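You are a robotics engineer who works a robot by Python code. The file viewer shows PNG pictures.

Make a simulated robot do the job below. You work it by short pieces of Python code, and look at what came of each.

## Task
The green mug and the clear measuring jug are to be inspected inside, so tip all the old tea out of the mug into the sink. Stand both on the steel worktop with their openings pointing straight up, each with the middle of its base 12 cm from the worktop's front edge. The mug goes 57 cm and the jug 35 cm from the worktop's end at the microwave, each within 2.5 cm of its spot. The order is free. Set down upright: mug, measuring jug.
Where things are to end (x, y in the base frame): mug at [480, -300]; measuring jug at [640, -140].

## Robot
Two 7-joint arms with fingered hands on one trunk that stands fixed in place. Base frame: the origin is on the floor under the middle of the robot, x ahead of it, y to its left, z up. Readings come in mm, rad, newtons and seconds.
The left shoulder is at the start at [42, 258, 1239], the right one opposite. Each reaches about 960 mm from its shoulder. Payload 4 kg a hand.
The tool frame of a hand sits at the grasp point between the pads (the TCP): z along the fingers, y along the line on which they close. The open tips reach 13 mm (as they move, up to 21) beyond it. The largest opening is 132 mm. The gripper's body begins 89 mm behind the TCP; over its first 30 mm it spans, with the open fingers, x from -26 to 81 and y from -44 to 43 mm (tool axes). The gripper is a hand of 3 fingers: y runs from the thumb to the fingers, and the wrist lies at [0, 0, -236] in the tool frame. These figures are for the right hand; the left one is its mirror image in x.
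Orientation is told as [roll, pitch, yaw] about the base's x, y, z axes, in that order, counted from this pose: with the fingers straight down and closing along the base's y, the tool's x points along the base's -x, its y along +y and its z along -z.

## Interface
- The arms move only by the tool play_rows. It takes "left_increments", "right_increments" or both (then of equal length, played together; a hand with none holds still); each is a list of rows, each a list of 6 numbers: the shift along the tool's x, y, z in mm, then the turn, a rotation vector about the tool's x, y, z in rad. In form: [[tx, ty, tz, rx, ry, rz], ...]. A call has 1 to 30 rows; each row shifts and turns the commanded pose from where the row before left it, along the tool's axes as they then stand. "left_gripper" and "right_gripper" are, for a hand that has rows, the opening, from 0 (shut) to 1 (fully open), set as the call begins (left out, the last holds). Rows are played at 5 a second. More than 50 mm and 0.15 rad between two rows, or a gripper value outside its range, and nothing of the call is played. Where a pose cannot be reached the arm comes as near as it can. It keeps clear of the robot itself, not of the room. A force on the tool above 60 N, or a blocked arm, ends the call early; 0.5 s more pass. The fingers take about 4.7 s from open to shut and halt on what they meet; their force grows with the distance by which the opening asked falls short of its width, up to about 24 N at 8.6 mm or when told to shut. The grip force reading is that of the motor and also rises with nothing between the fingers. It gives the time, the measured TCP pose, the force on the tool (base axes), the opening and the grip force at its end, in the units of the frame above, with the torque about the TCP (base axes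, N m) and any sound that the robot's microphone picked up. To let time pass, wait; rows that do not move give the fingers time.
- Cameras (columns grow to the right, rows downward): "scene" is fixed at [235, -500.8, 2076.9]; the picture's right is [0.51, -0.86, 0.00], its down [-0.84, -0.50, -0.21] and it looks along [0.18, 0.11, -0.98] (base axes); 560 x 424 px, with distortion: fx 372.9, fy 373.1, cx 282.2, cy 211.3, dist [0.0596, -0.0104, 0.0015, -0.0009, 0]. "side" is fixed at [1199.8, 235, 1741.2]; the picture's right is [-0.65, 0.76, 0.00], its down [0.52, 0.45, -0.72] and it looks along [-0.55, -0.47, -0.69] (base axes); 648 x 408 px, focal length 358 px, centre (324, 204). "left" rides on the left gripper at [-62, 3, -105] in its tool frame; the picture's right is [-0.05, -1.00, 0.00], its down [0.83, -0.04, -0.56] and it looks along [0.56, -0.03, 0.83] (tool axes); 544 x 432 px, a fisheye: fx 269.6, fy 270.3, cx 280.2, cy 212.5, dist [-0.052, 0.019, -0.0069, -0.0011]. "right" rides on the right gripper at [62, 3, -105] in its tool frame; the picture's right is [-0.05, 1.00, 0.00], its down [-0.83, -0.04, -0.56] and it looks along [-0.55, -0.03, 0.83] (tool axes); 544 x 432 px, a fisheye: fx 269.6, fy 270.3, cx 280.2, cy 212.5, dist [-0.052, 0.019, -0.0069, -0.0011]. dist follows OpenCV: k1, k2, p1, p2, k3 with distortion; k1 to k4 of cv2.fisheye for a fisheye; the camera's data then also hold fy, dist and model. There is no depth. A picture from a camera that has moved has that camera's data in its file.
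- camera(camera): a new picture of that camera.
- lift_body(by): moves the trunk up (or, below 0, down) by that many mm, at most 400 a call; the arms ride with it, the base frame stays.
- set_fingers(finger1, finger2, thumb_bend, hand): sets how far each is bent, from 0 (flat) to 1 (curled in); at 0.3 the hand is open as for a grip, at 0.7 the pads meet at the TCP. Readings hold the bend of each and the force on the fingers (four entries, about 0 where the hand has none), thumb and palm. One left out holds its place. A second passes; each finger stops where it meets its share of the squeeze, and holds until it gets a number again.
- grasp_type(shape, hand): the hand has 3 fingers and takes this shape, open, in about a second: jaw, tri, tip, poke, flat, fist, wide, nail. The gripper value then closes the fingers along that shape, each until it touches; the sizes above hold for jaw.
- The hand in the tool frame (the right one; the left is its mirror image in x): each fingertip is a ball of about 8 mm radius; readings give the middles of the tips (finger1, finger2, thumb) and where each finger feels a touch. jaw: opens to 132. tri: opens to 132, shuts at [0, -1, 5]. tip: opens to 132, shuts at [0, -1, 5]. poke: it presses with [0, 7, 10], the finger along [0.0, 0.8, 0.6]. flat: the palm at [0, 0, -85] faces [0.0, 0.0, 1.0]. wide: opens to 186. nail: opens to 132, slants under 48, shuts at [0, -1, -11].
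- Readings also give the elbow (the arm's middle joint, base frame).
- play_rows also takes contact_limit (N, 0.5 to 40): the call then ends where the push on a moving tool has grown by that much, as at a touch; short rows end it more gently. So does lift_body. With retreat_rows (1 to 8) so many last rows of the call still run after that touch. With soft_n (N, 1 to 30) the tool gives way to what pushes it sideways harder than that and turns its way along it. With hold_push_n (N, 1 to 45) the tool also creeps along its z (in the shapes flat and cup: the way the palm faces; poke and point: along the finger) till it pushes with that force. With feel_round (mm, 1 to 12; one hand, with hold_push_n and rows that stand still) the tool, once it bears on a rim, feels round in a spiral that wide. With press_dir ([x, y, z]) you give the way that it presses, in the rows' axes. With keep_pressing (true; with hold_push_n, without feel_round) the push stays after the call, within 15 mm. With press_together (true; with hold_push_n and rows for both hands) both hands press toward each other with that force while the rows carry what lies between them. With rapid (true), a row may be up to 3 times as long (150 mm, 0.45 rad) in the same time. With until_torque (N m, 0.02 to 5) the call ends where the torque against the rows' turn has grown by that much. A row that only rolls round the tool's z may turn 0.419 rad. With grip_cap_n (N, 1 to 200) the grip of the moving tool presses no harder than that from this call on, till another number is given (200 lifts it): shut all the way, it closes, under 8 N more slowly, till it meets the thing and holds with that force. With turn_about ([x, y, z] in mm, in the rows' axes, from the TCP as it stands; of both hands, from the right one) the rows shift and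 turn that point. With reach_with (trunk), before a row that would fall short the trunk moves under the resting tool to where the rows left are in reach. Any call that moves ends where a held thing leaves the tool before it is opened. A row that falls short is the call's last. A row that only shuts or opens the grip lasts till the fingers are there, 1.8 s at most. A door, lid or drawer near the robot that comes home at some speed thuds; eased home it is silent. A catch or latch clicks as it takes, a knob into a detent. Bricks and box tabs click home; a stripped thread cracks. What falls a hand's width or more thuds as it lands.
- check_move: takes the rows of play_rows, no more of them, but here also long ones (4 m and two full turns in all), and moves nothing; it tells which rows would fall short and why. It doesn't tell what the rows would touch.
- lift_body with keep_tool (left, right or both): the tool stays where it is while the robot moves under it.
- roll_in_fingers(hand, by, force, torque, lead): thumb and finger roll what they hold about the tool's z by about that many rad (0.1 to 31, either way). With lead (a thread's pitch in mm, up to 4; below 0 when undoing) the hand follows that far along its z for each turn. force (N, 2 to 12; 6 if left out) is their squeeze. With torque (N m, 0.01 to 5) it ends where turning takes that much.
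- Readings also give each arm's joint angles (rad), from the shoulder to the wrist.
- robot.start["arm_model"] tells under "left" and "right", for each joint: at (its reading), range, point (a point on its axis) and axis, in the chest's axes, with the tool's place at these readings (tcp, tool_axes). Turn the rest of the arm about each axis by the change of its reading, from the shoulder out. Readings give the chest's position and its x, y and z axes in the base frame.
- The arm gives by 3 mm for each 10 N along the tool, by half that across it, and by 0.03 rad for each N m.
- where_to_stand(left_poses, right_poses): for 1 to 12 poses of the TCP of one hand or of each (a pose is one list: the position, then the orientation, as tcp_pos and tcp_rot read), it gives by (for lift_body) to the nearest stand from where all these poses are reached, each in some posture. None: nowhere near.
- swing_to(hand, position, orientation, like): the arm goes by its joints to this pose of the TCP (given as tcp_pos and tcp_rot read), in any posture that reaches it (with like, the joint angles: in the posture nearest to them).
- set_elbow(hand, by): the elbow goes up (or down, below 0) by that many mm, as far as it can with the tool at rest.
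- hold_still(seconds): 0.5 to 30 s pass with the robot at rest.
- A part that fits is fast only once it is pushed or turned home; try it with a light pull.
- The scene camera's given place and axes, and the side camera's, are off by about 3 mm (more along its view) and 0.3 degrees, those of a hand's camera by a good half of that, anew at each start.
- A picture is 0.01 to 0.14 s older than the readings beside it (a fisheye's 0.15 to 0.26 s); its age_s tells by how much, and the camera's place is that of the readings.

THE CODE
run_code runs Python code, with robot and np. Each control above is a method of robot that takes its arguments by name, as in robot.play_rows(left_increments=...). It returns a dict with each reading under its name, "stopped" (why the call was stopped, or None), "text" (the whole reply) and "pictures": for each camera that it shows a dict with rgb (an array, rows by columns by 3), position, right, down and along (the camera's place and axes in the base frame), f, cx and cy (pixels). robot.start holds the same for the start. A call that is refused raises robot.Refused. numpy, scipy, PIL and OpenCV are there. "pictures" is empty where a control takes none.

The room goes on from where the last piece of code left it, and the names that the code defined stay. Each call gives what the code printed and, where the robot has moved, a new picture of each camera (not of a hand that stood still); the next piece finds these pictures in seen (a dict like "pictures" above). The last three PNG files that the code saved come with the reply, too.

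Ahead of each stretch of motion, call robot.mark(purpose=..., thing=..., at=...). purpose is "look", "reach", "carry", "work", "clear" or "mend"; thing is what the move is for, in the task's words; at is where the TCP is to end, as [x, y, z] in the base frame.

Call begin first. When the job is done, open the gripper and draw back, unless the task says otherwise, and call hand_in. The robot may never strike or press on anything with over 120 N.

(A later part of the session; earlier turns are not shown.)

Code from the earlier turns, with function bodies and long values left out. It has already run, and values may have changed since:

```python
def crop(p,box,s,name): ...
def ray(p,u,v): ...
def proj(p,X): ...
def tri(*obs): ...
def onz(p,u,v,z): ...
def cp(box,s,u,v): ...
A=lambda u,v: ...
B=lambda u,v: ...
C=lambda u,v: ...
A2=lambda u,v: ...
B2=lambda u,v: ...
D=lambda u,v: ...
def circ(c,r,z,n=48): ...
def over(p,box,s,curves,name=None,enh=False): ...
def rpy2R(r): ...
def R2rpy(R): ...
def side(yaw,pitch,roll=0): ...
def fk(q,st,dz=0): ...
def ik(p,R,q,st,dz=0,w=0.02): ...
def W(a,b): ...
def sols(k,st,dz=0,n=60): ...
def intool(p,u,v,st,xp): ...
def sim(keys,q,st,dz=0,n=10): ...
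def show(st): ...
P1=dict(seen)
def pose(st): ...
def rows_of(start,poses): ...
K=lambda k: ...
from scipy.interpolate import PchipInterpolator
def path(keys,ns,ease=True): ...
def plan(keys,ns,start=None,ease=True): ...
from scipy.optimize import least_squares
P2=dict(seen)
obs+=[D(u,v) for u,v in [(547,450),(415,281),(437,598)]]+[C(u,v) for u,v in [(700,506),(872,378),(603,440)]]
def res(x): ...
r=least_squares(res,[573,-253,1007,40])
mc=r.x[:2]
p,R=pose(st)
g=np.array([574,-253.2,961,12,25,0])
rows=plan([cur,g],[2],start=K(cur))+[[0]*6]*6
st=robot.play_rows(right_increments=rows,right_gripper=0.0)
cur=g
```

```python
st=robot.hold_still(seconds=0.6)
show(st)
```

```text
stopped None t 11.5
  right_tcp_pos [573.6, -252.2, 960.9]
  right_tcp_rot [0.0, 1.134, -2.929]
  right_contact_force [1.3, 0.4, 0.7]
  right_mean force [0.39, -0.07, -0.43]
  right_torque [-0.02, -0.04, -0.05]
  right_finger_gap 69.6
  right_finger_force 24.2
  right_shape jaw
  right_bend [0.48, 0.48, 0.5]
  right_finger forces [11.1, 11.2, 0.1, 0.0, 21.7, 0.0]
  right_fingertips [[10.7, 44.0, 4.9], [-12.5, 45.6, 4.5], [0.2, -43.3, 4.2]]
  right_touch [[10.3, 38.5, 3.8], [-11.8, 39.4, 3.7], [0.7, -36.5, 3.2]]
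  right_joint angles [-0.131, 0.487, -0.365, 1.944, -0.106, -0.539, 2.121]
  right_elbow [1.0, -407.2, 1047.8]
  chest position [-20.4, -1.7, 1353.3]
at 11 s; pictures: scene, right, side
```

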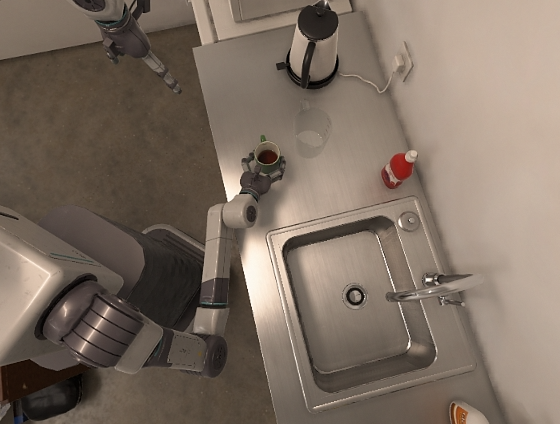

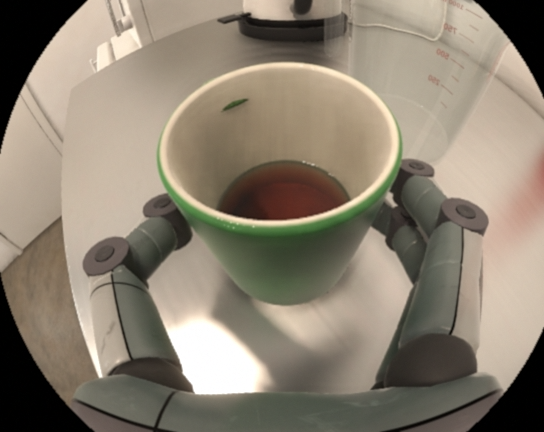

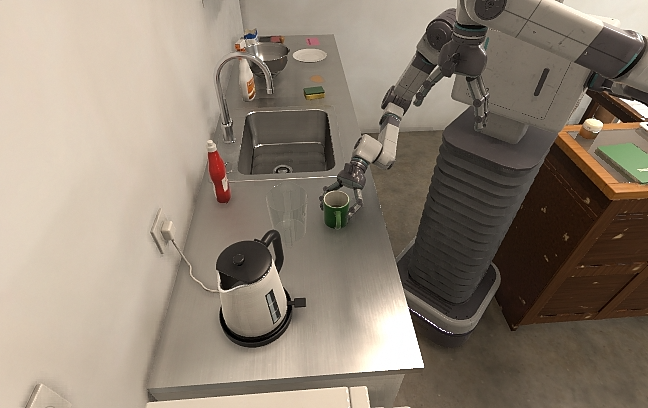

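```python
P3=dict(seen); grip_pose=pose(st)
sk=np.array([*W(915,305),990,-35,25,0])
rows=plan([cur,[568,-262,1005,11,25,0],[490,-450,1020,-12,25,0],sk],[4,7,8],start=K(cur))
print(robot.check_move(right_increments=rows)['text'])
robot.mark(purpose='carry',thing='green mug',at=sk[:3].tolist())
st=robot.play_rows(right_increments=rows)
cur=sk
show(st)
```

```text
rows 19 max 42.1 0.074
every row is in reach
right fingertips at the last pose, as now bent (base frame): [[347.0, -710.0, 998.0], [338.0, -705.0, 977.0], [392.0, -635.0, 988.0]]
stopped None t 15.8
  right_tcp_pos [364.9, -668.8, 988.3]
  right_tcp_rot [-0.005, 1.135, 2.524]
  right_contact_force [-0.7, -0.2, -3.6]
  right_torque [0.03, 0.02, 0.0]
  right_finger_gap 69.5
  right_finger_force 24.3
  right_shape jaw
  right_bend [0.48, 0.48, 0.5]
  right_finger forces [11.4, 11.3, 0.0, 0.1, 22.2, 0.0]
  right_fingertips [[10.7, 44.0, 4.9], [-12.5, 45.6, 4.5], [0.2, -43.3, 4.2]]
  right_touch [[10.9, 38.6, 3.9], [-11.7, 40.8, 4.6], [0.3, -36.6, 2.7]]
  right_joint angles [-0.656, 0.347, 0.496, 2.04, -0.141, -0.524, 2.363]
  right_elbow [-158.3, -388.1, 1093.6]
  chest position [-21.0, -2.5, 1355.5]
["right joints allow a turn about the tool's z of: [1.745, -6.283]"]
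at 16 s; pictures: scene, right, side
```

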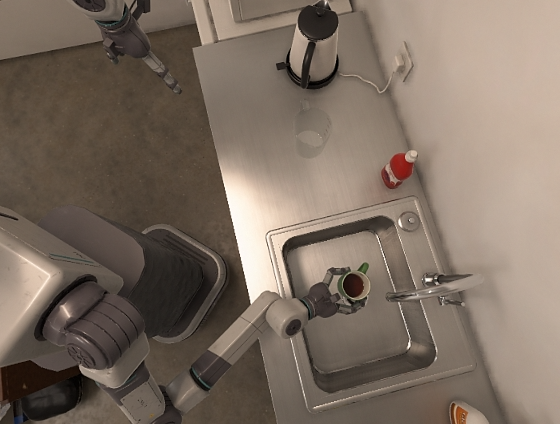

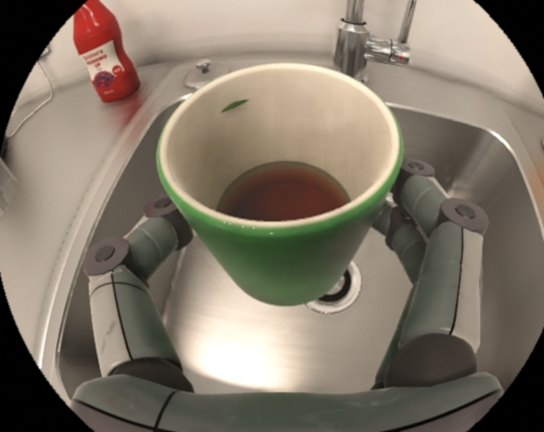

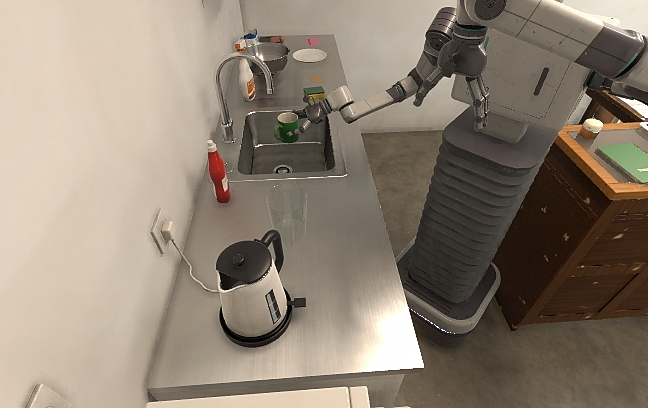

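```python
pe=np.array([*W(930,310),965,-35,20,-146])
rows=plan([cur,[*W(922,308),965,-35,24,-56],[*W(930,310),960,-35,22,-100],pe],[9,12,8],start=K(cur))
txt=robot.check_move(right_increments=rows)['text']; print(txt)
if 'every row is in reach' in txt:
    robot.mark(purpose='work',thing='old tea in the green mug, into the sink',at=pe[:3].tolist())
    st=robot.play_rows(right_increments=rows)
    cur=pe
    show(st)
    if st['stopped'] is None:
        st=robot.hold_still(seconds=1.5); show(st)
```

```text
rows 29 max 4.1 0.146
every row is in reach
right fingertips at the last pose, as now bent (base frame): [[390.0, -653.0, 976.0], [389.0, -667.0, 996.0], [333.0, -709.0, 940.0]]
stopped None t 22.1
  right_tcp_pos [358.1, -683.5, 963.3]
  right_tcp_rot [0.996, -0.889, -1.718]
  right_contact_force [0.2, 0.5, -3.4]
  right_torque [0.03, 0.02, 0.0]
  right_finger_gap 69.5
  right_finger_force 23.4
  right_shape jaw
  right_bend [0.48, 0.48, 0.5]
  right_finger forces [11.4, 11.4, 0.0, 0.1, 24.3, 0.0]
  right_fingertips [[10.7, 44.0, 4.9], [-12.5, 45.6, 4.5], [0.2, -43.3, 4.2]]
  right_touch [[11.6, 39.1, 4.1], [-12.6, 40.1, 4.4], [0.4, -37.3, 3.0]]
  right_joint angles [-0.927, 0.712, 0.408, 1.806, -0.941, -0.436, 1.025]
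  right_elbow [-170.6, -488.8, 1184.6]
  chest position [-21.1, -2.9, 1355.2]
["right joints allow a turn about the tool's z of: [4.363, -4.363]"]
stopped None t 23.6
  right_tcp_pos [358.2, -683.6, 963.6]
  right_tcp_rot [0.996, -0.887, -1.72]
  right_contact_force [-0.4, 0.1, -3.5]
  right_mean force [0.0, 0.04, -2.96]
  right_torque [0.01, -0.01, 0.01]
  right_finger_gap 69.5
  right_finger_force 24.5
  right_shape jaw
  right_bend [0.48, 0.48, 0.5]
  right_finger forces [11.6, 11.4, 0.0, 0.0, 24.1, 0.0]
  right_fingertips [[10.7, 44.0, 4.9], [-12.5, 45.6, 4.5], [0.2, -43.3, 4.2]]
  right_touch [[10.5, 39.2, 4.1], [-12.0, 40.2, 3.7], [0.5, -36.9, 2.9]]
  right_joint angles [-0.927, 0.712, 0.408, 1.806, -0.941, -0.436, 1.026]
  right_elbow [-170.6, -488.8, 1184.6]
  chest position [-21.2, -2.9, 1355.2]
at 24 s; pictures: scene, right, side
```

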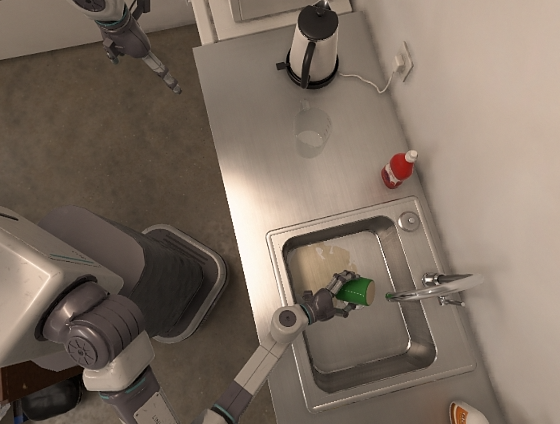

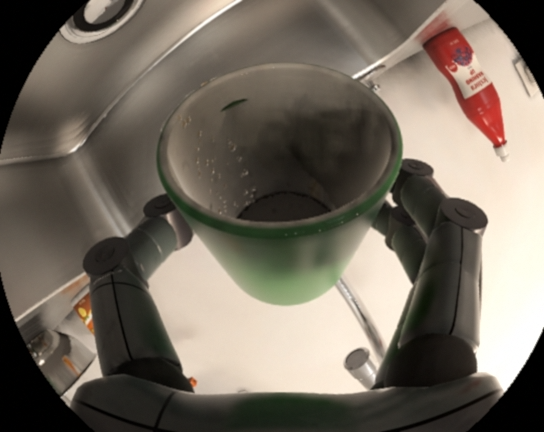

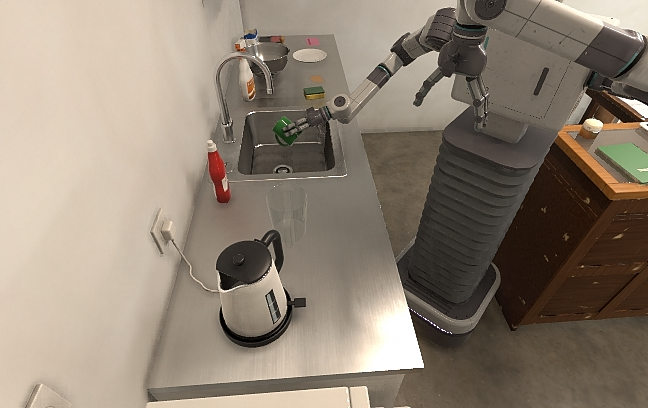

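```python
hov=np.array([479.5,-299,974,-5,25,0])
ks=path([cur,[*W(890,295),1005,-32,25,0],[455,-430,1012,-14,25,0],[478,-305,992,-5,25,0],hov],[13,7,5,3])
rows=rows_of(K(cur),[K(k) for k in ks])
r=np.array(rows); print(np.linalg.norm(r[:,:3],axis=1).round(), np.linalg.norm(r[:,3:],axis=1).round(2))
# un-roll at an even pace within the row limit, then flow into the carry
k1=np.array([*W(870,285),1005,-30,25,0])
ks=[]
for i in range(1,19):
    s=i/18; k=cur*(1-s)+k1*s; k[:2]=cur[:2]+(k1[:2]-cur[:2])*s**4; k[3]=cur[3]+(k1[3]-cur[3])*s**4; ks.append(k)
f=PchipInterpolator([-1,0,5,9,12,13],np.array([ks[-2],k1,[455,-430,1012,-14,25,0],[477,-309,994,-5,25,0],hov,hov]))
ks+=[f(i) for i in range(1,13)]
rows=rows_of(K(cur),[K(k) for k in ks])
r=np.array(rows); print(np.linalg.norm(r[:,:3],axis=1).round(), np.linalg.norm(r[:,3:],axis=1).round(3))
txt=robot.check_move(right_increments=rows)['text']; print(txt)
if 'every row is in reach' in txt:
    robot.mark(purpose='carry',thing='green mug',at=[479.5,-299,961])
    st=robot.play_rows(right_increments=rows); cur=hov; show(st)
```

```text
[ 1.  2.  3.  4.  4.  5.  5.  6.  6.  6.  6.  6.  7. 14. 27. 35. 40. 41.
 39. 33. 31. 33. 30. 23. 12.  8.  8.  4.] [0.04 0.12 0.18 0.23 0.26 0.29 0.29 0.28 0.26 0.23 0.18 0.12 0.04 0.02
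 0.04 0.05 0.06 0.06 0.05 0.04 0.04 0.04 0.04 0.03 0.01 0.   0.   0.  ]
[ 2.  2.  2.  2.  2.  2.  2.  2.  3.  3.  4.  4.  5.  6.  8.  9. 11. 13.
 28. 42. 49. 48. 41. 38. 39. 32. 17.  9.  9.  4.] [0.142 0.142 0.142 0.142 0.142 0.141 0.141 0.141 0.141 0.141 0.14  0.14
 0.139 0.139 0.138 0.137 0.136 0.135 0.037 0.057 0.066 0.065 0.054 0.05
 0.051 0.04  0.016 0.    0.    0.   ]
every row is in reach
right fingertips at the last pose, as now bent (base frame): [[485.0, -343.0, 982.0], [474.0, -343.0, 961.0], [487.0, -255.0, 972.0]]
stopped None t 29.8
  right_tcp_pos [479.1, -298.4, 973.9]
  right_tcp_rot [-0.002, 1.132, 3.055]
  right_contact_force [-0.5, -0.2, -2.8]
  right_torque [0.04, 0.01, 0.0]
  right_finger_gap 69.4
  right_finger_force 23.4
  right_shape jaw
  right_bend [0.48, 0.48, 0.5]
  right_finger forces [12.0, 11.8, 0.0, 0.0, 23.3, 0.0]
  right_fingertips [[10.7, 44.0, 4.9], [-12.5, 45.6, 4.5], [0.2, -43.3, 4.2]]
  right_touch [[11.5, 38.8, 3.1], [-12.4, 40.2, 3.9], [0.6, -37.7, 3.5]]
  right_joint angles [-0.456, -0.031, -0.106, 2.182, -0.332, -0.597, 1.85]
  right_elbow [-109.5, -241.8, 1037.0]
  chest position [-20.5, -0.8, 1354.3]
["right joints allow a turn about the tool's z of: [0.175, -6.283]"]
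at 30 s; pictures: scene, right, side
```

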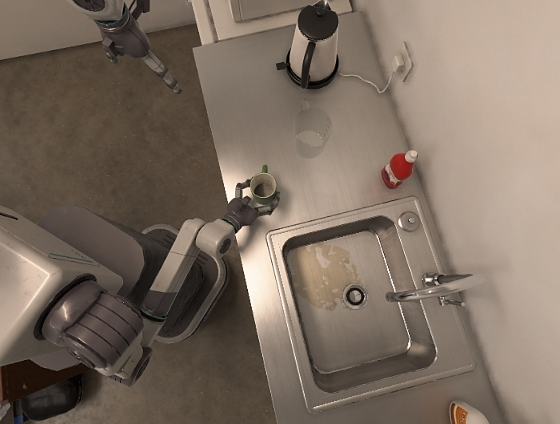

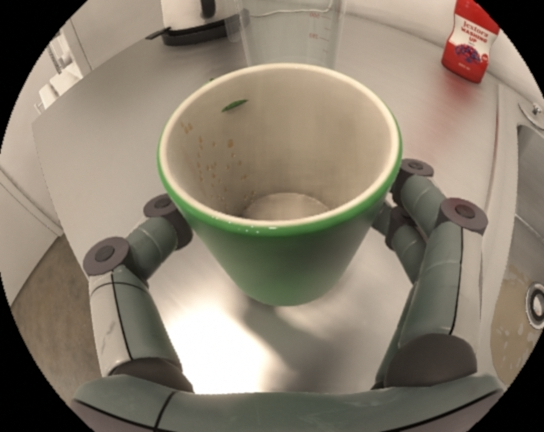

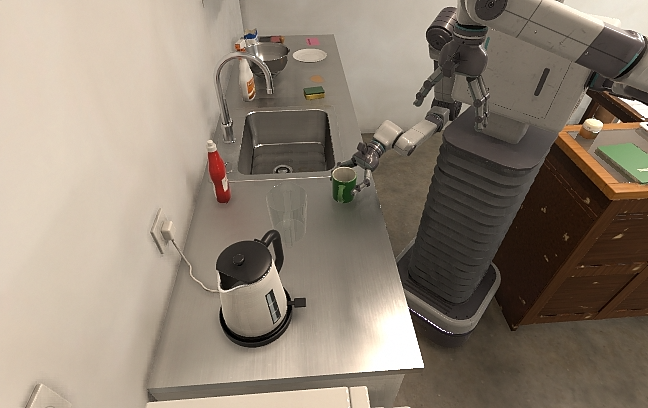

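```python
ks=[np.r_[cur[:2],z,cur[3:]] for z in (970,966,963,961,959.5,958)]
st=robot.play_rows(right_increments=rows_of(K(cur),[K(k) for k in ks]),contact_limit=3.5)
show(st)
```

```text
stopped stopped in row 6 (right hand): the force on the tool changed by as much as was asked; the commanded pose now lies on the row's line, as far along as the tool got t 31.8
  right_tcp_pos [479.7, -298.3, 960.7]
  right_tcp_rot [-0.002, 1.132, 3.055]
  right_contact_force [0.9, -0.2, -0.3]
  right_torque [0.0, 0.0, -0.02]
  right_finger_gap 69.5
  right_finger_force 24.1
  right_shape jaw
  right_bend [0.48, 0.48, 0.5]
  right_finger forces [11.8, 11.8, 0.1, 0.0, 23.3, 0.0]
  right_fingertips [[10.7, 44.0, 4.9], [-12.5, 45.6, 4.5], [0.2, -43.3, 4.2]]
  right_touch [[10.6, 39.0, 4.3], [-11.8, 38.9, 3.9], [-0.5, -37.0, 3.0]]
  right_joint angles [-0.457, -0.044, -0.098, 2.149, -0.333, -0.56, 1.847]
  right_elbow [-111.4, -242.0, 1038.9]
  chest position [-20.6, -0.8, 1354.3]
["right joints allow a turn about the tool's z of: [0.175, -6.283]", "stopped in row 6 (right hand): the force on the tool changed by as much as was asked; the commanded pose now lies on the row's line, as far along as the tool got"]
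at 32 s; pictures: scene, right, side
```

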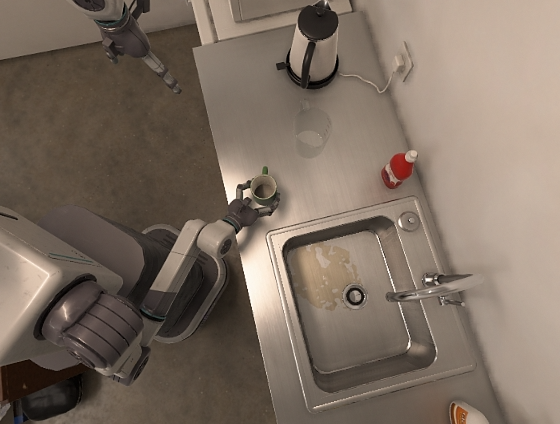

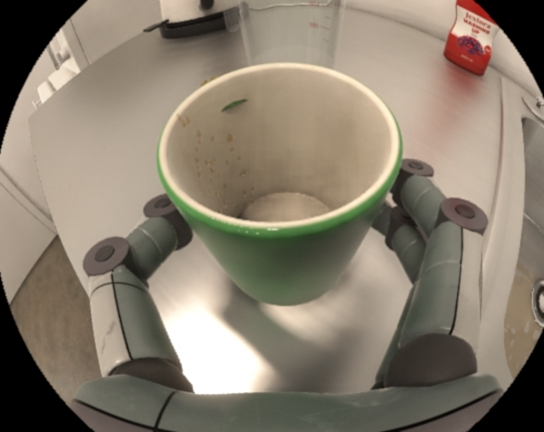

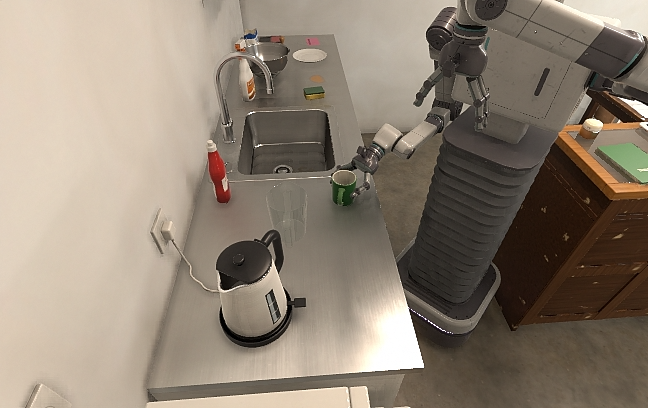

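```python
P4=dict(seen)
p,R=pose(st); x,Rx,pts,axs=fk(st['right_joint angles'],st)
def ring(c,a,r,n=40):
    a=a/np.linalg.norm(a); e=np.cross(a,[0.3,0.2,1]); e/=np.linalg.norm(e); f=np.cross(a,e); t=np.linspace(0,2*np.pi,n)
    return c+r*(np.outer(np.cos(t),e)+np.outer(np.sin(t),f))
print(axs[5],pts[5],pts[4])
cs=[ring(p-150*R[:,2],R[:,2],35),ring(p-185*R[:,2],R[:,2],45),ring(p-275*R[:,2],R[:,2],45),ring(pts[5]+85*axs[5]*np.sign(axs[5][1]),axs[5],40)]
over(P4['side'],(320,100,460,220),8,cs,'a.png'); over(P4['scene'],(150,150,300,300),7,cs,'b.png')
jc=(701,-333)
cs=[circ(jc,49,910),circ(jc,58,1056)]
over(P1['right'],(290,0,440,170),6,cs,'c.png',True)
```

```text
[ 0.02990334 -0.96886824  0.24577073] [ 263.49609915 -278.13999069 1063.28384944] [  10.2324561  -229.63132017 1020.14035164]
at 32 s; pictures: a.png, b.png, c.png
```

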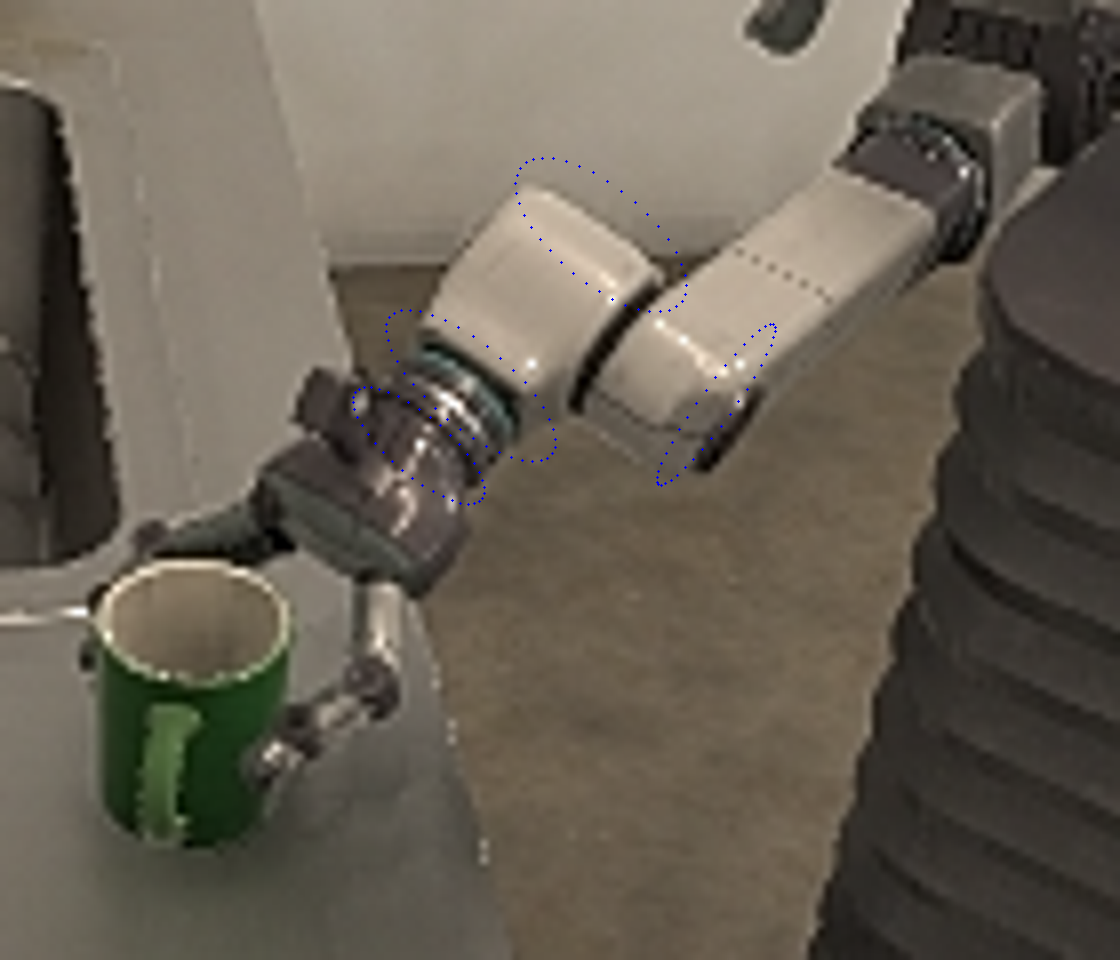

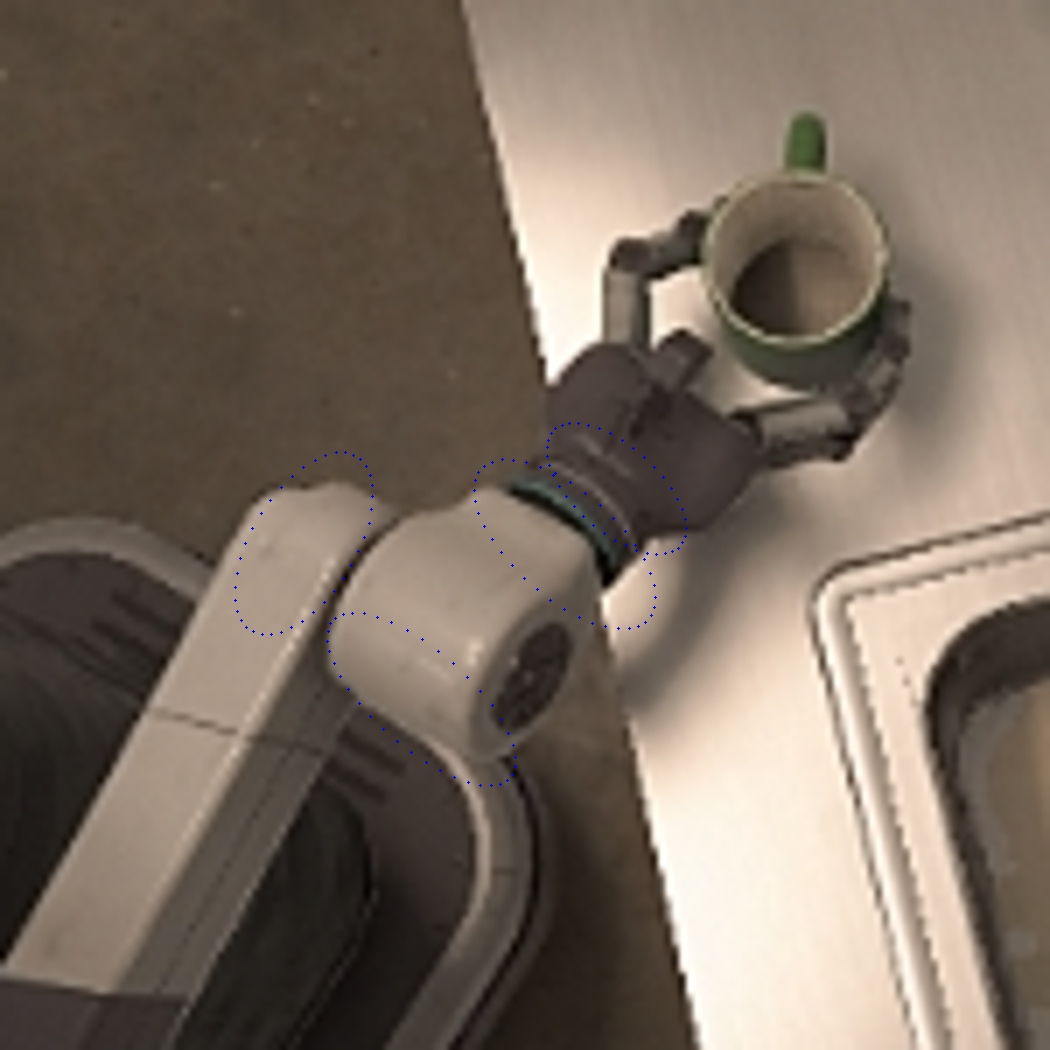

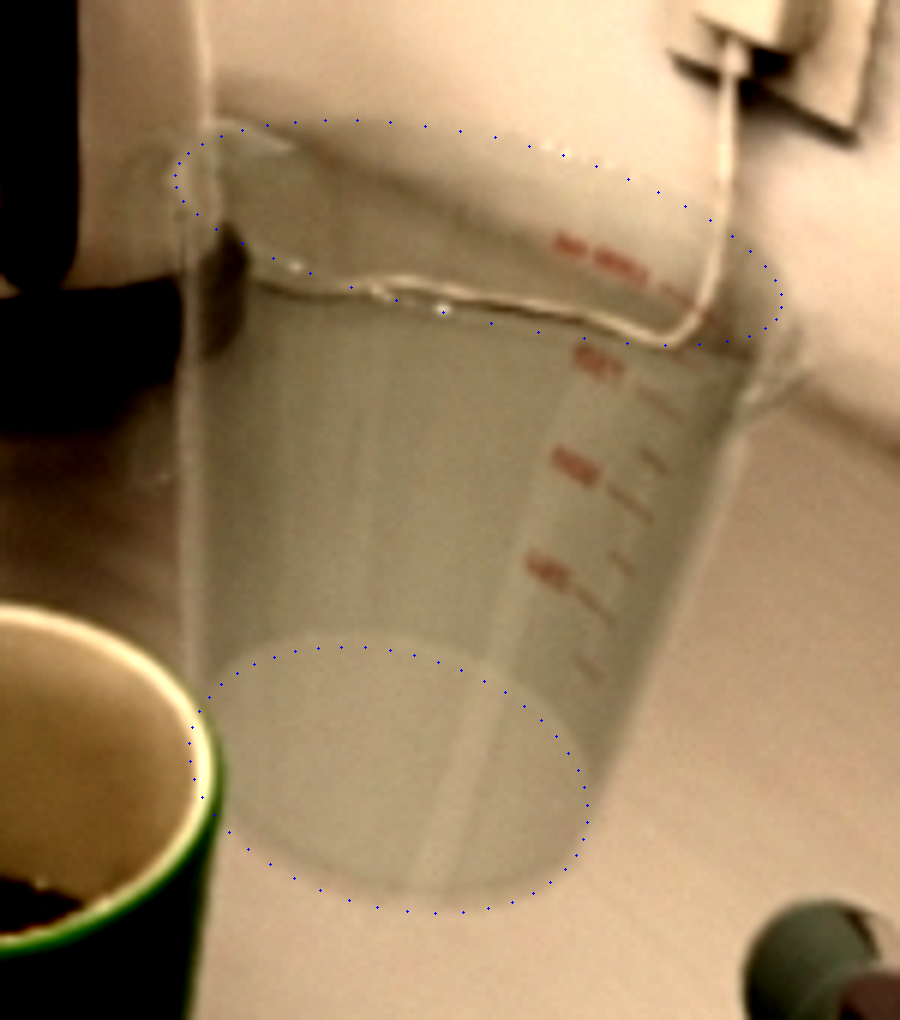

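```python
cur=np.array([479.7,-298.6,960.5,-5,25,0])
up=np.array([490,-300,1052,-5,27,0]); prej=np.array([600,-324,1050,-5,28,0])
rows=[[0]*6]*5+plan([cur,[480,-298.6,1020,-5,26,0],[510,-304,1060,-5,28,0],prej],[4,2,4],start=K(cur))
gj=np.array([699,-333,992,-5,28,0])
chk=rows+rows_of(K(prej),[K(k) for k in [gj,[699,-333,1030,-5,28,0],[636,-140,1030,10,28,0],[636,-140,992,10,28,0],[540,-157,1060,10,28,0]]])
txt=robot.check_move(right_increments=chk)['text']; print(txt)
if 'every row is in reach' in txt:
    robot.mark(purpose='clear',thing='green mug',at=prej[:3].tolist())
    st=robot.play_rows(right_increments=rows,right_gripper=1.0); cur=prej; show(st)
```

```text
rows 10 max 30.8 0.019
every row is in reach
right fingertips at the last pose, as now bent (base frame): [[557.0, -198.0, 1068.0], [546.0, -201.0, 1047.0], [536.0, -113.0, 1058.0]]
stopped None t 36.7
  right_tcp_pos [600.2, -324.7, 1051.0]
  right_tcp_rot [0.004, 1.079, 3.055]
  right_contact_force [-0.1, -0.5, 0.2]
  right_torque [0.0, 0.01, 0.01]
  right_finger_gap 131.7
  right_finger_force 0.1
  right_shape jaw
  right_bend [0.3, 0.3, 0.3]
  right_finger forces [0.0, 0.0, 0.1, 0.0, 0.0, 0.0]
  right_fingertips [[11.7, 74.1, 4.5], [-12.0, 73.6, 5.6], [0.2, -75.2, 3.9]]
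  right_joint angles [0.0, 0.082, -0.089, 2.053, -0.147, -0.965, 1.808]
  right_elbow [38.9, -283.0, 1016.2]
  chest position [-20.8, -0.2, 1353.4]
["right joints allow a turn about the tool's z of: [0.524, -6.283]"]
at 37 s; pictures: scene, right, side
```

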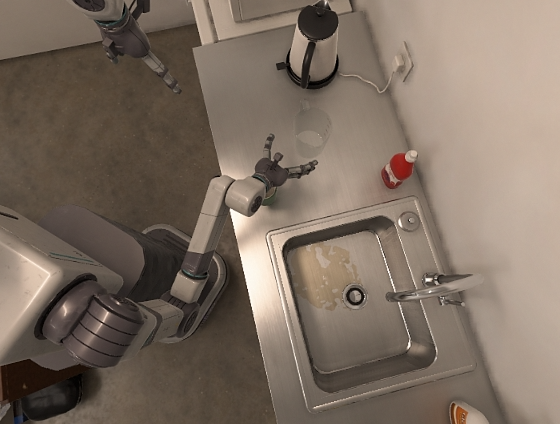

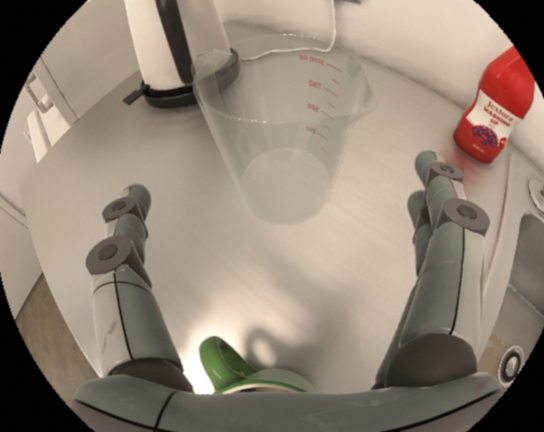

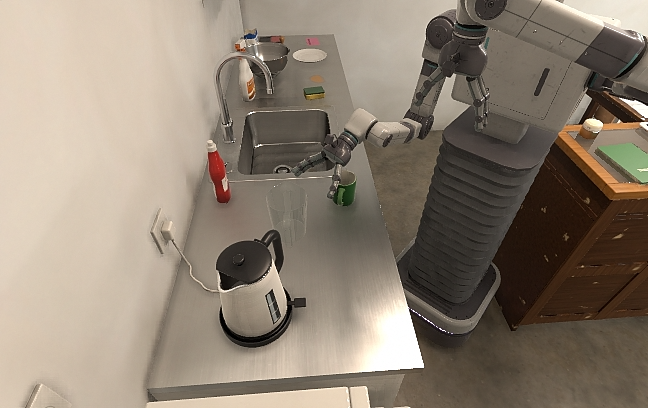

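```python
P5=dict(seen)
jc=(703,-333.5)
cs=[circ(jc,49,910),circ(jc,58,1056)]
over(P5['right'],(170,10,400,240),5,cs,'a.png',True)
print('spout',tri((P5['right'],377,100),(P1['right'],)+cp((290,0),6,812,368)))
q=np.array(st['right_joint angles'])
for k in [gj,[699,-333,1030,-5,28,0],[665,-235,1035,2,28,0],[636,-140,992,10,28,0]]:
    q,e=ik(*K(k),q,st,w=0); x,Rx,pts,axs=fk(q,st)
    a=pts[5]-65*axs[5]; b=pts[4]
    print(q.round(2),'elbow',pts[3].round(),'fore',a.round(),b.round())
```

```text
spout (array([ 660.1, -389.6, 1054.8]), [0.8, 0.8])
[ 0.24  0.08 -0.08  1.6  -0.13 -0.75  1.82] elbow [ 121. -281. 1030.] fore [ 489. -252. 1089.] [ 244. -273. 1028.]
[ 0.27  0.09 -0.09  1.67 -0.11 -0.85  1.81] elbow [ 129. -285. 1033.] fore [ 489. -251. 1127.] [ 252. -276. 1043.]
[ 0.17  0.02 -0.21  1.81 -0.16 -0.89  1.8 ] elbow [  99. -256. 1023.] fore [ 447. -179. 1133.] [ 219. -231. 1038.]
[ 0.08 -0.04 -0.33  1.78 -0.21 -0.79  1.78] elbow [  67. -233. 1017.] fore [ 413. -115. 1091.] [ 183. -193. 1020.]
at 37 s; pictures: a.png
```

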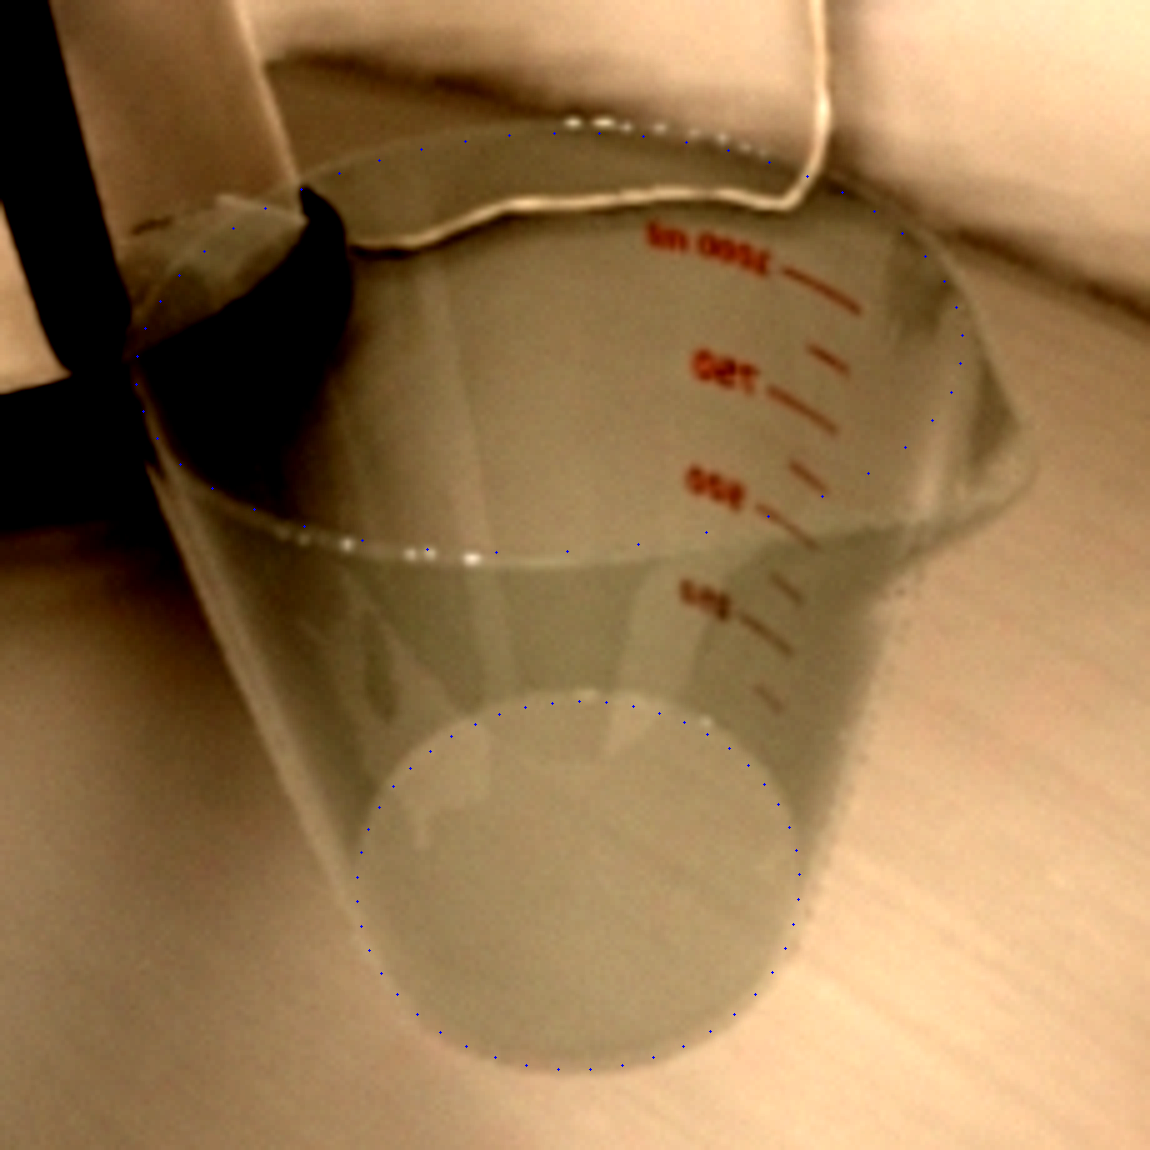

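```python
cur=np.array([600.2,-324.5,1050.8,-5,28,0])
gj=np.array([699.5,-333.4,992,-5,28,0])
rows=plan([cur,[655,-329.4,1014,-5,28,0],gj],[4,5],start=K(cur))
robot.mark(purpose='reach',thing='clear measuring jug',at=gj[:3].tolist())
st=robot.play_rows(right_increments=rows); cur=gj; show(st)
pc=robot.camera(camera='right')['pictures']['right']
over(pc,(60,0,520,400),2,[circ((703,-333.7),50.5,910),circ((703,-333.7),60,1056)],'a.png')
```

```text
rows 9 max 22.0 0.0
stopped None t 38.8
  right_tcp_pos [698.6, -333.0, 990.5]
  right_tcp_rot [0.004, 1.079, 3.055]
  right_contact_force [-0.1, -1.0, 0.5]
  right_torque [-0.03, -0.02, -0.01]
  right_finger_gap 131.7
  right_finger_force 0.1
  right_shape jaw
  right_bend [0.3, 0.3, 0.3]
  right_finger forces [0.3, 0.0, 0.0, 0.1, 0.0, 0.0]
  right_fingertips [[11.7, 74.1, 4.5], [-12.0, 73.6, 5.6], [0.2, -75.2, 3.9]]
  right_joint angles [0.229, 0.066, -0.08, 1.616, -0.143, -0.756, 1.819]
  right_elbow [117.9, -279.4, 1028.4]
  chest position [-20.3, -0.7, 1354.4]
["right joints allow a turn about the tool's z of: [0.524, -6.283]"]
at 39 s; pictures: scene, right, side, a.png
```

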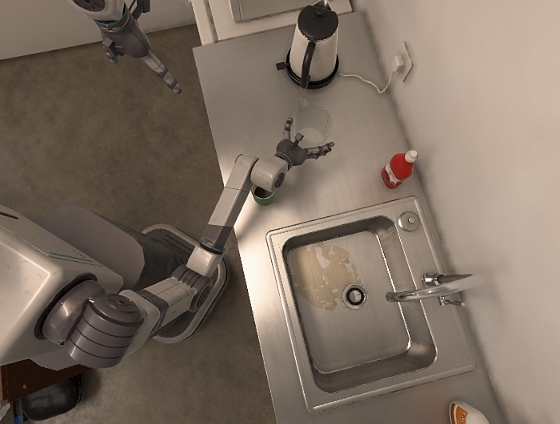

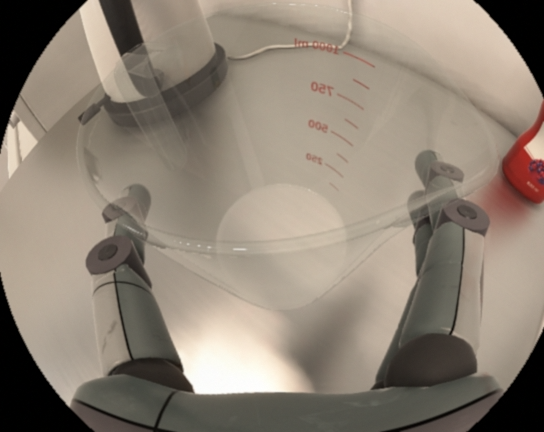

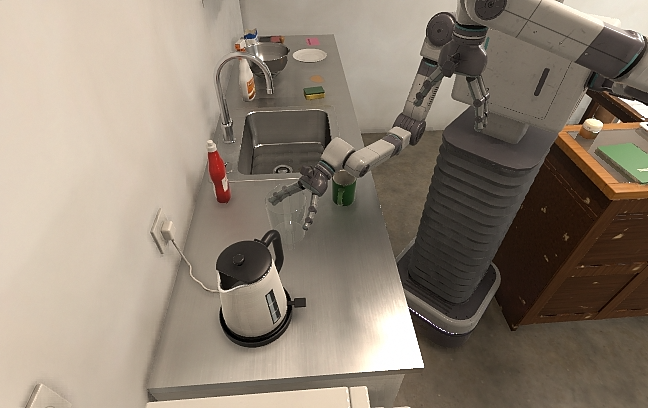

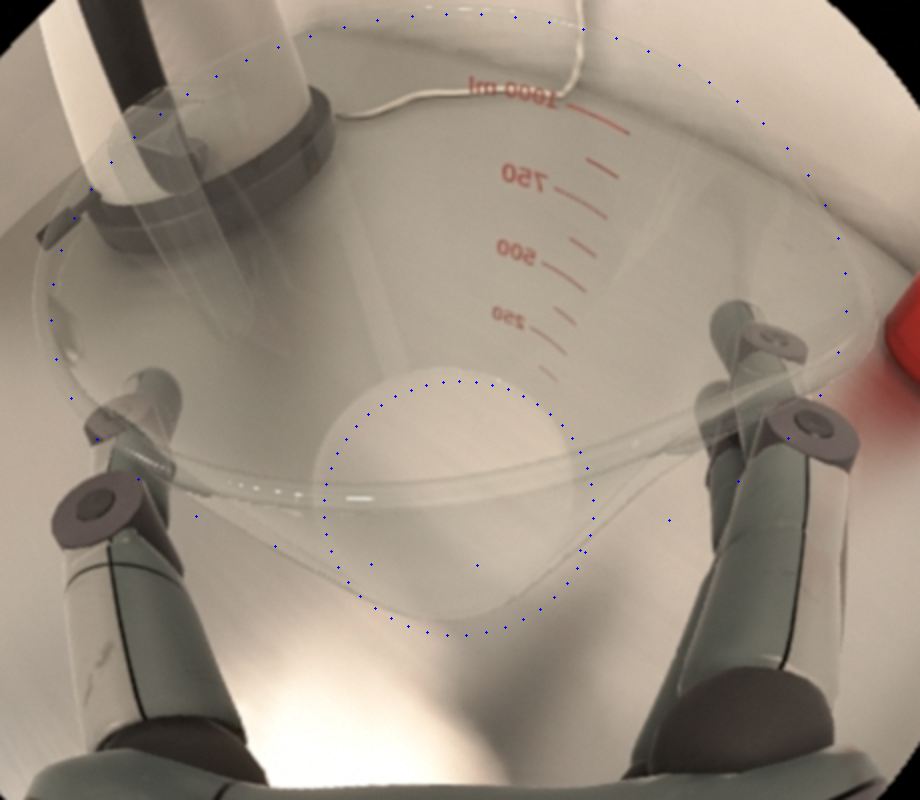

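```python
E=lambda u,v:(pc,)+cp((60,0),2,u,v)
def fitc(obs,z):
    X=np.array([onz(*o,z)[:2] for o in obs]); r=least_squares(lambda x:np.hypot(*(X-x[:2]).T)-x[2],[*X.mean(0),50]); return r.x.round(1),r.fun.round(1)
print(fitc([E(312,490),E(445,366),E(574,490),E(450,619),E(350,403),E(537,403)],911))
print(fitc([E(32,300),E(360,511),E(460,3),E(200,490),E(90,420),E(560,478),E(250,45)],1056))
over(pc,(330,80,520,280),5,[],'a.png',True)
over(seen['side'],(250,130,380,260),8,[circ((480,-299),40,1007),circ((708,-329),50,910)],'b.png')
```

```text
(array([ 710. , -328.3,   50.4]), array([-1.1,  0.8, -0.8,  1. ,  0.3, -0.2]))
(array([ 710.8, -330. ,   62.8]), array([ 0.6, -0. ,  0.8,  0.5, -0.1, -0.8, -1.1]))
at 39 s; pictures: a.png, b.png
```

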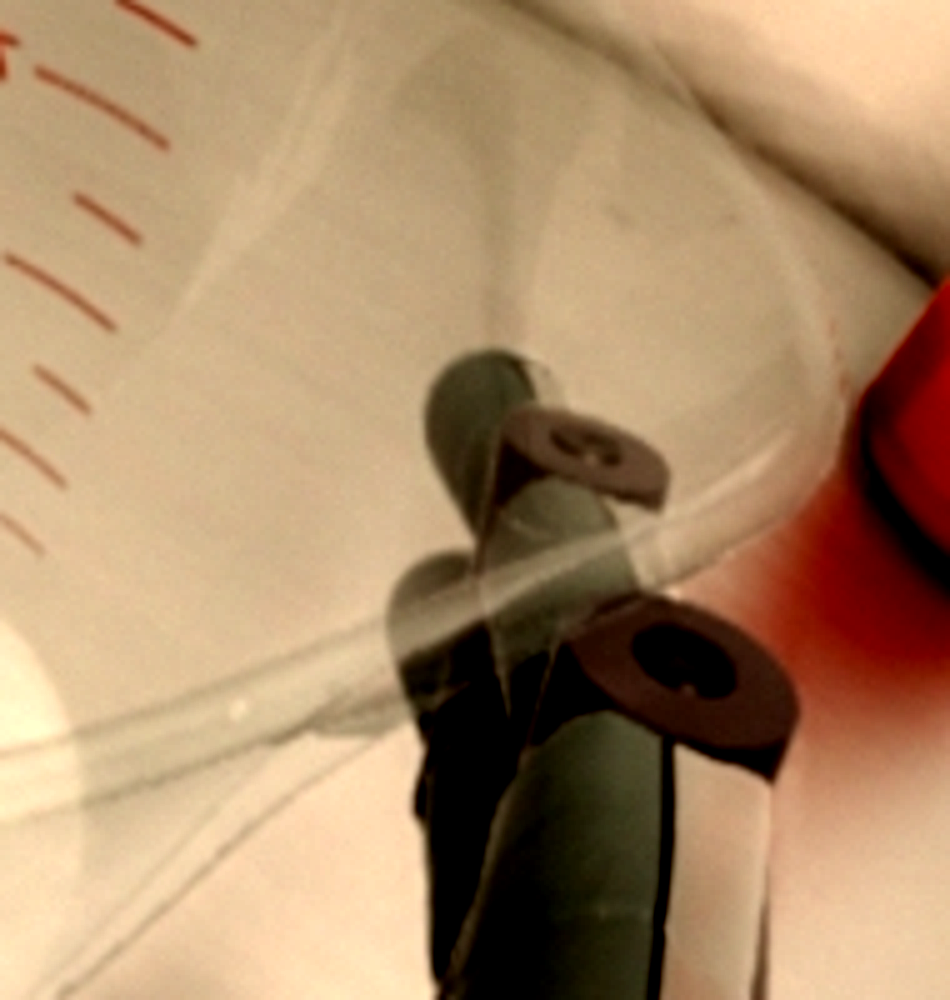

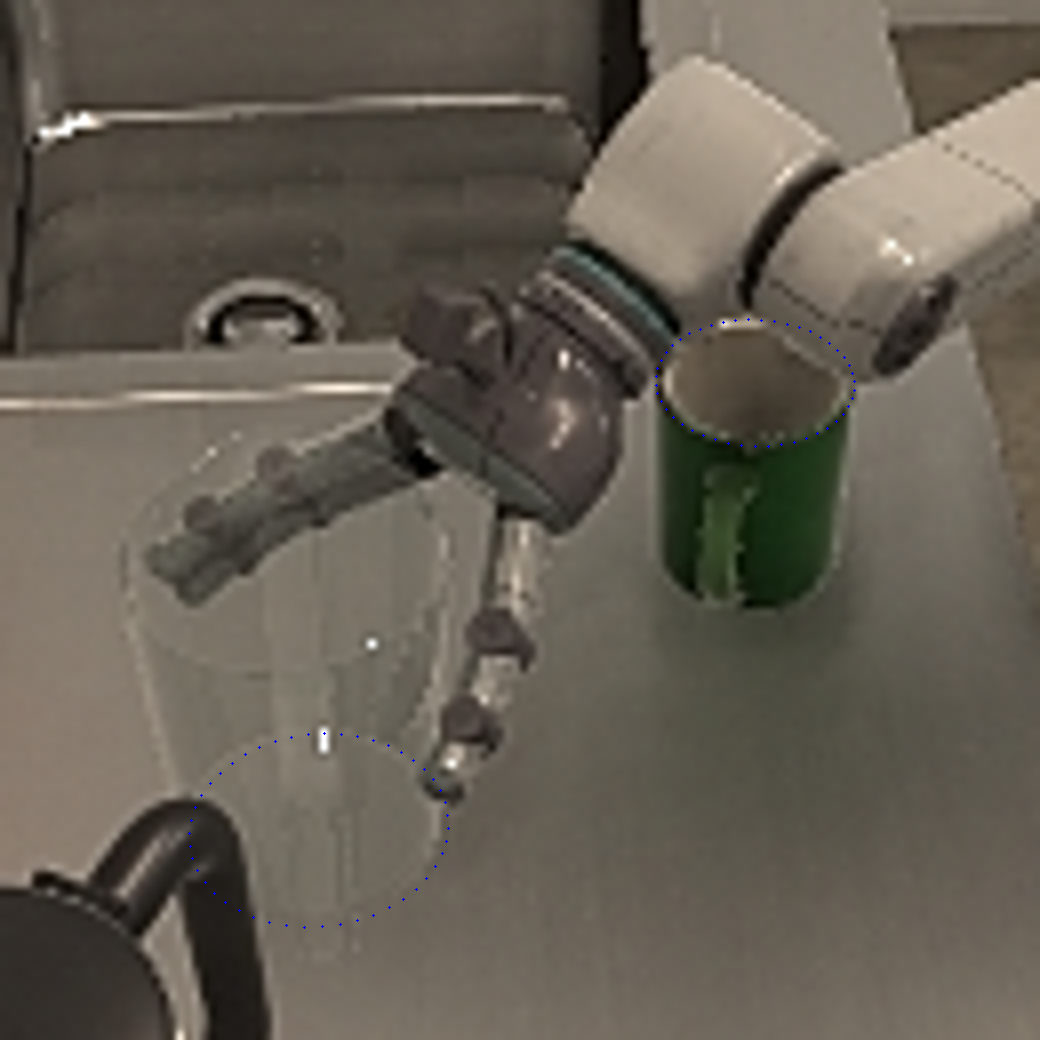

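```python
cur=np.array([699,-333.2,991.2,-5,28,0])
gj=np.array([702.8,-328.2,982.5,-7,27,0])
rows=plan([cur,gj],[2],start=K(cur))+[[0]*6]*8
robot.mark(purpose='reach',thing='clear measuring jug',at=gj[:3].tolist())
st=robot.play_rows(right_increments=rows,right_gripper=0.0); cur=gj; show(st)
pc=robot.camera(camera='right')['pictures']['right']
over(pc,(60,0,520,400),2,[circ((710,-328.5),50.5,911),circ((710,-329),61,1056)],'a.png')
```

```text
rows 2 max 5.4 0.02
stopped None t 41.6
  right_tcp_pos [702.6, -328.4, 982.7]
  right_tcp_rot [-0.005, 1.1, 3.016]
  right_contact_force [0.4, 1.2, 2.0]
  right_mean force [0.02, 0.11, 0.37]
  right_torque [0.11, -0.04, 0.0]
  right_finger_gap 107.6
  right_finger_force 24.7
  right_shape jaw
  right_bend [0.37, 0.4, 0.38]
  right_finger forces [10.2, 12.9, 0.0, 0.0, 24.0, 0.1]
  right_fingertips [[12.7, 62.7, 7.0], [-12.5, 57.6, 5.6], [-0.1, -61.1, 5.1]]
  right_touch [[13.0, 54.2, -32.9], [-11.3, 52.8, 5.3], [-0.2, -55.0, 0.0]]
  right_joint angles [0.23, 0.019, -0.065, 1.569, -0.227, -0.698, 1.859]
  right_elbow [117.9, -261.0, 1030.5]
  chest position [-20.5, -0.3, 1354.4]
["right joints allow a turn about the tool's z of: [0.524, -6.283]"]
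at 42 s; pictures: scene, right, side, a.png
```

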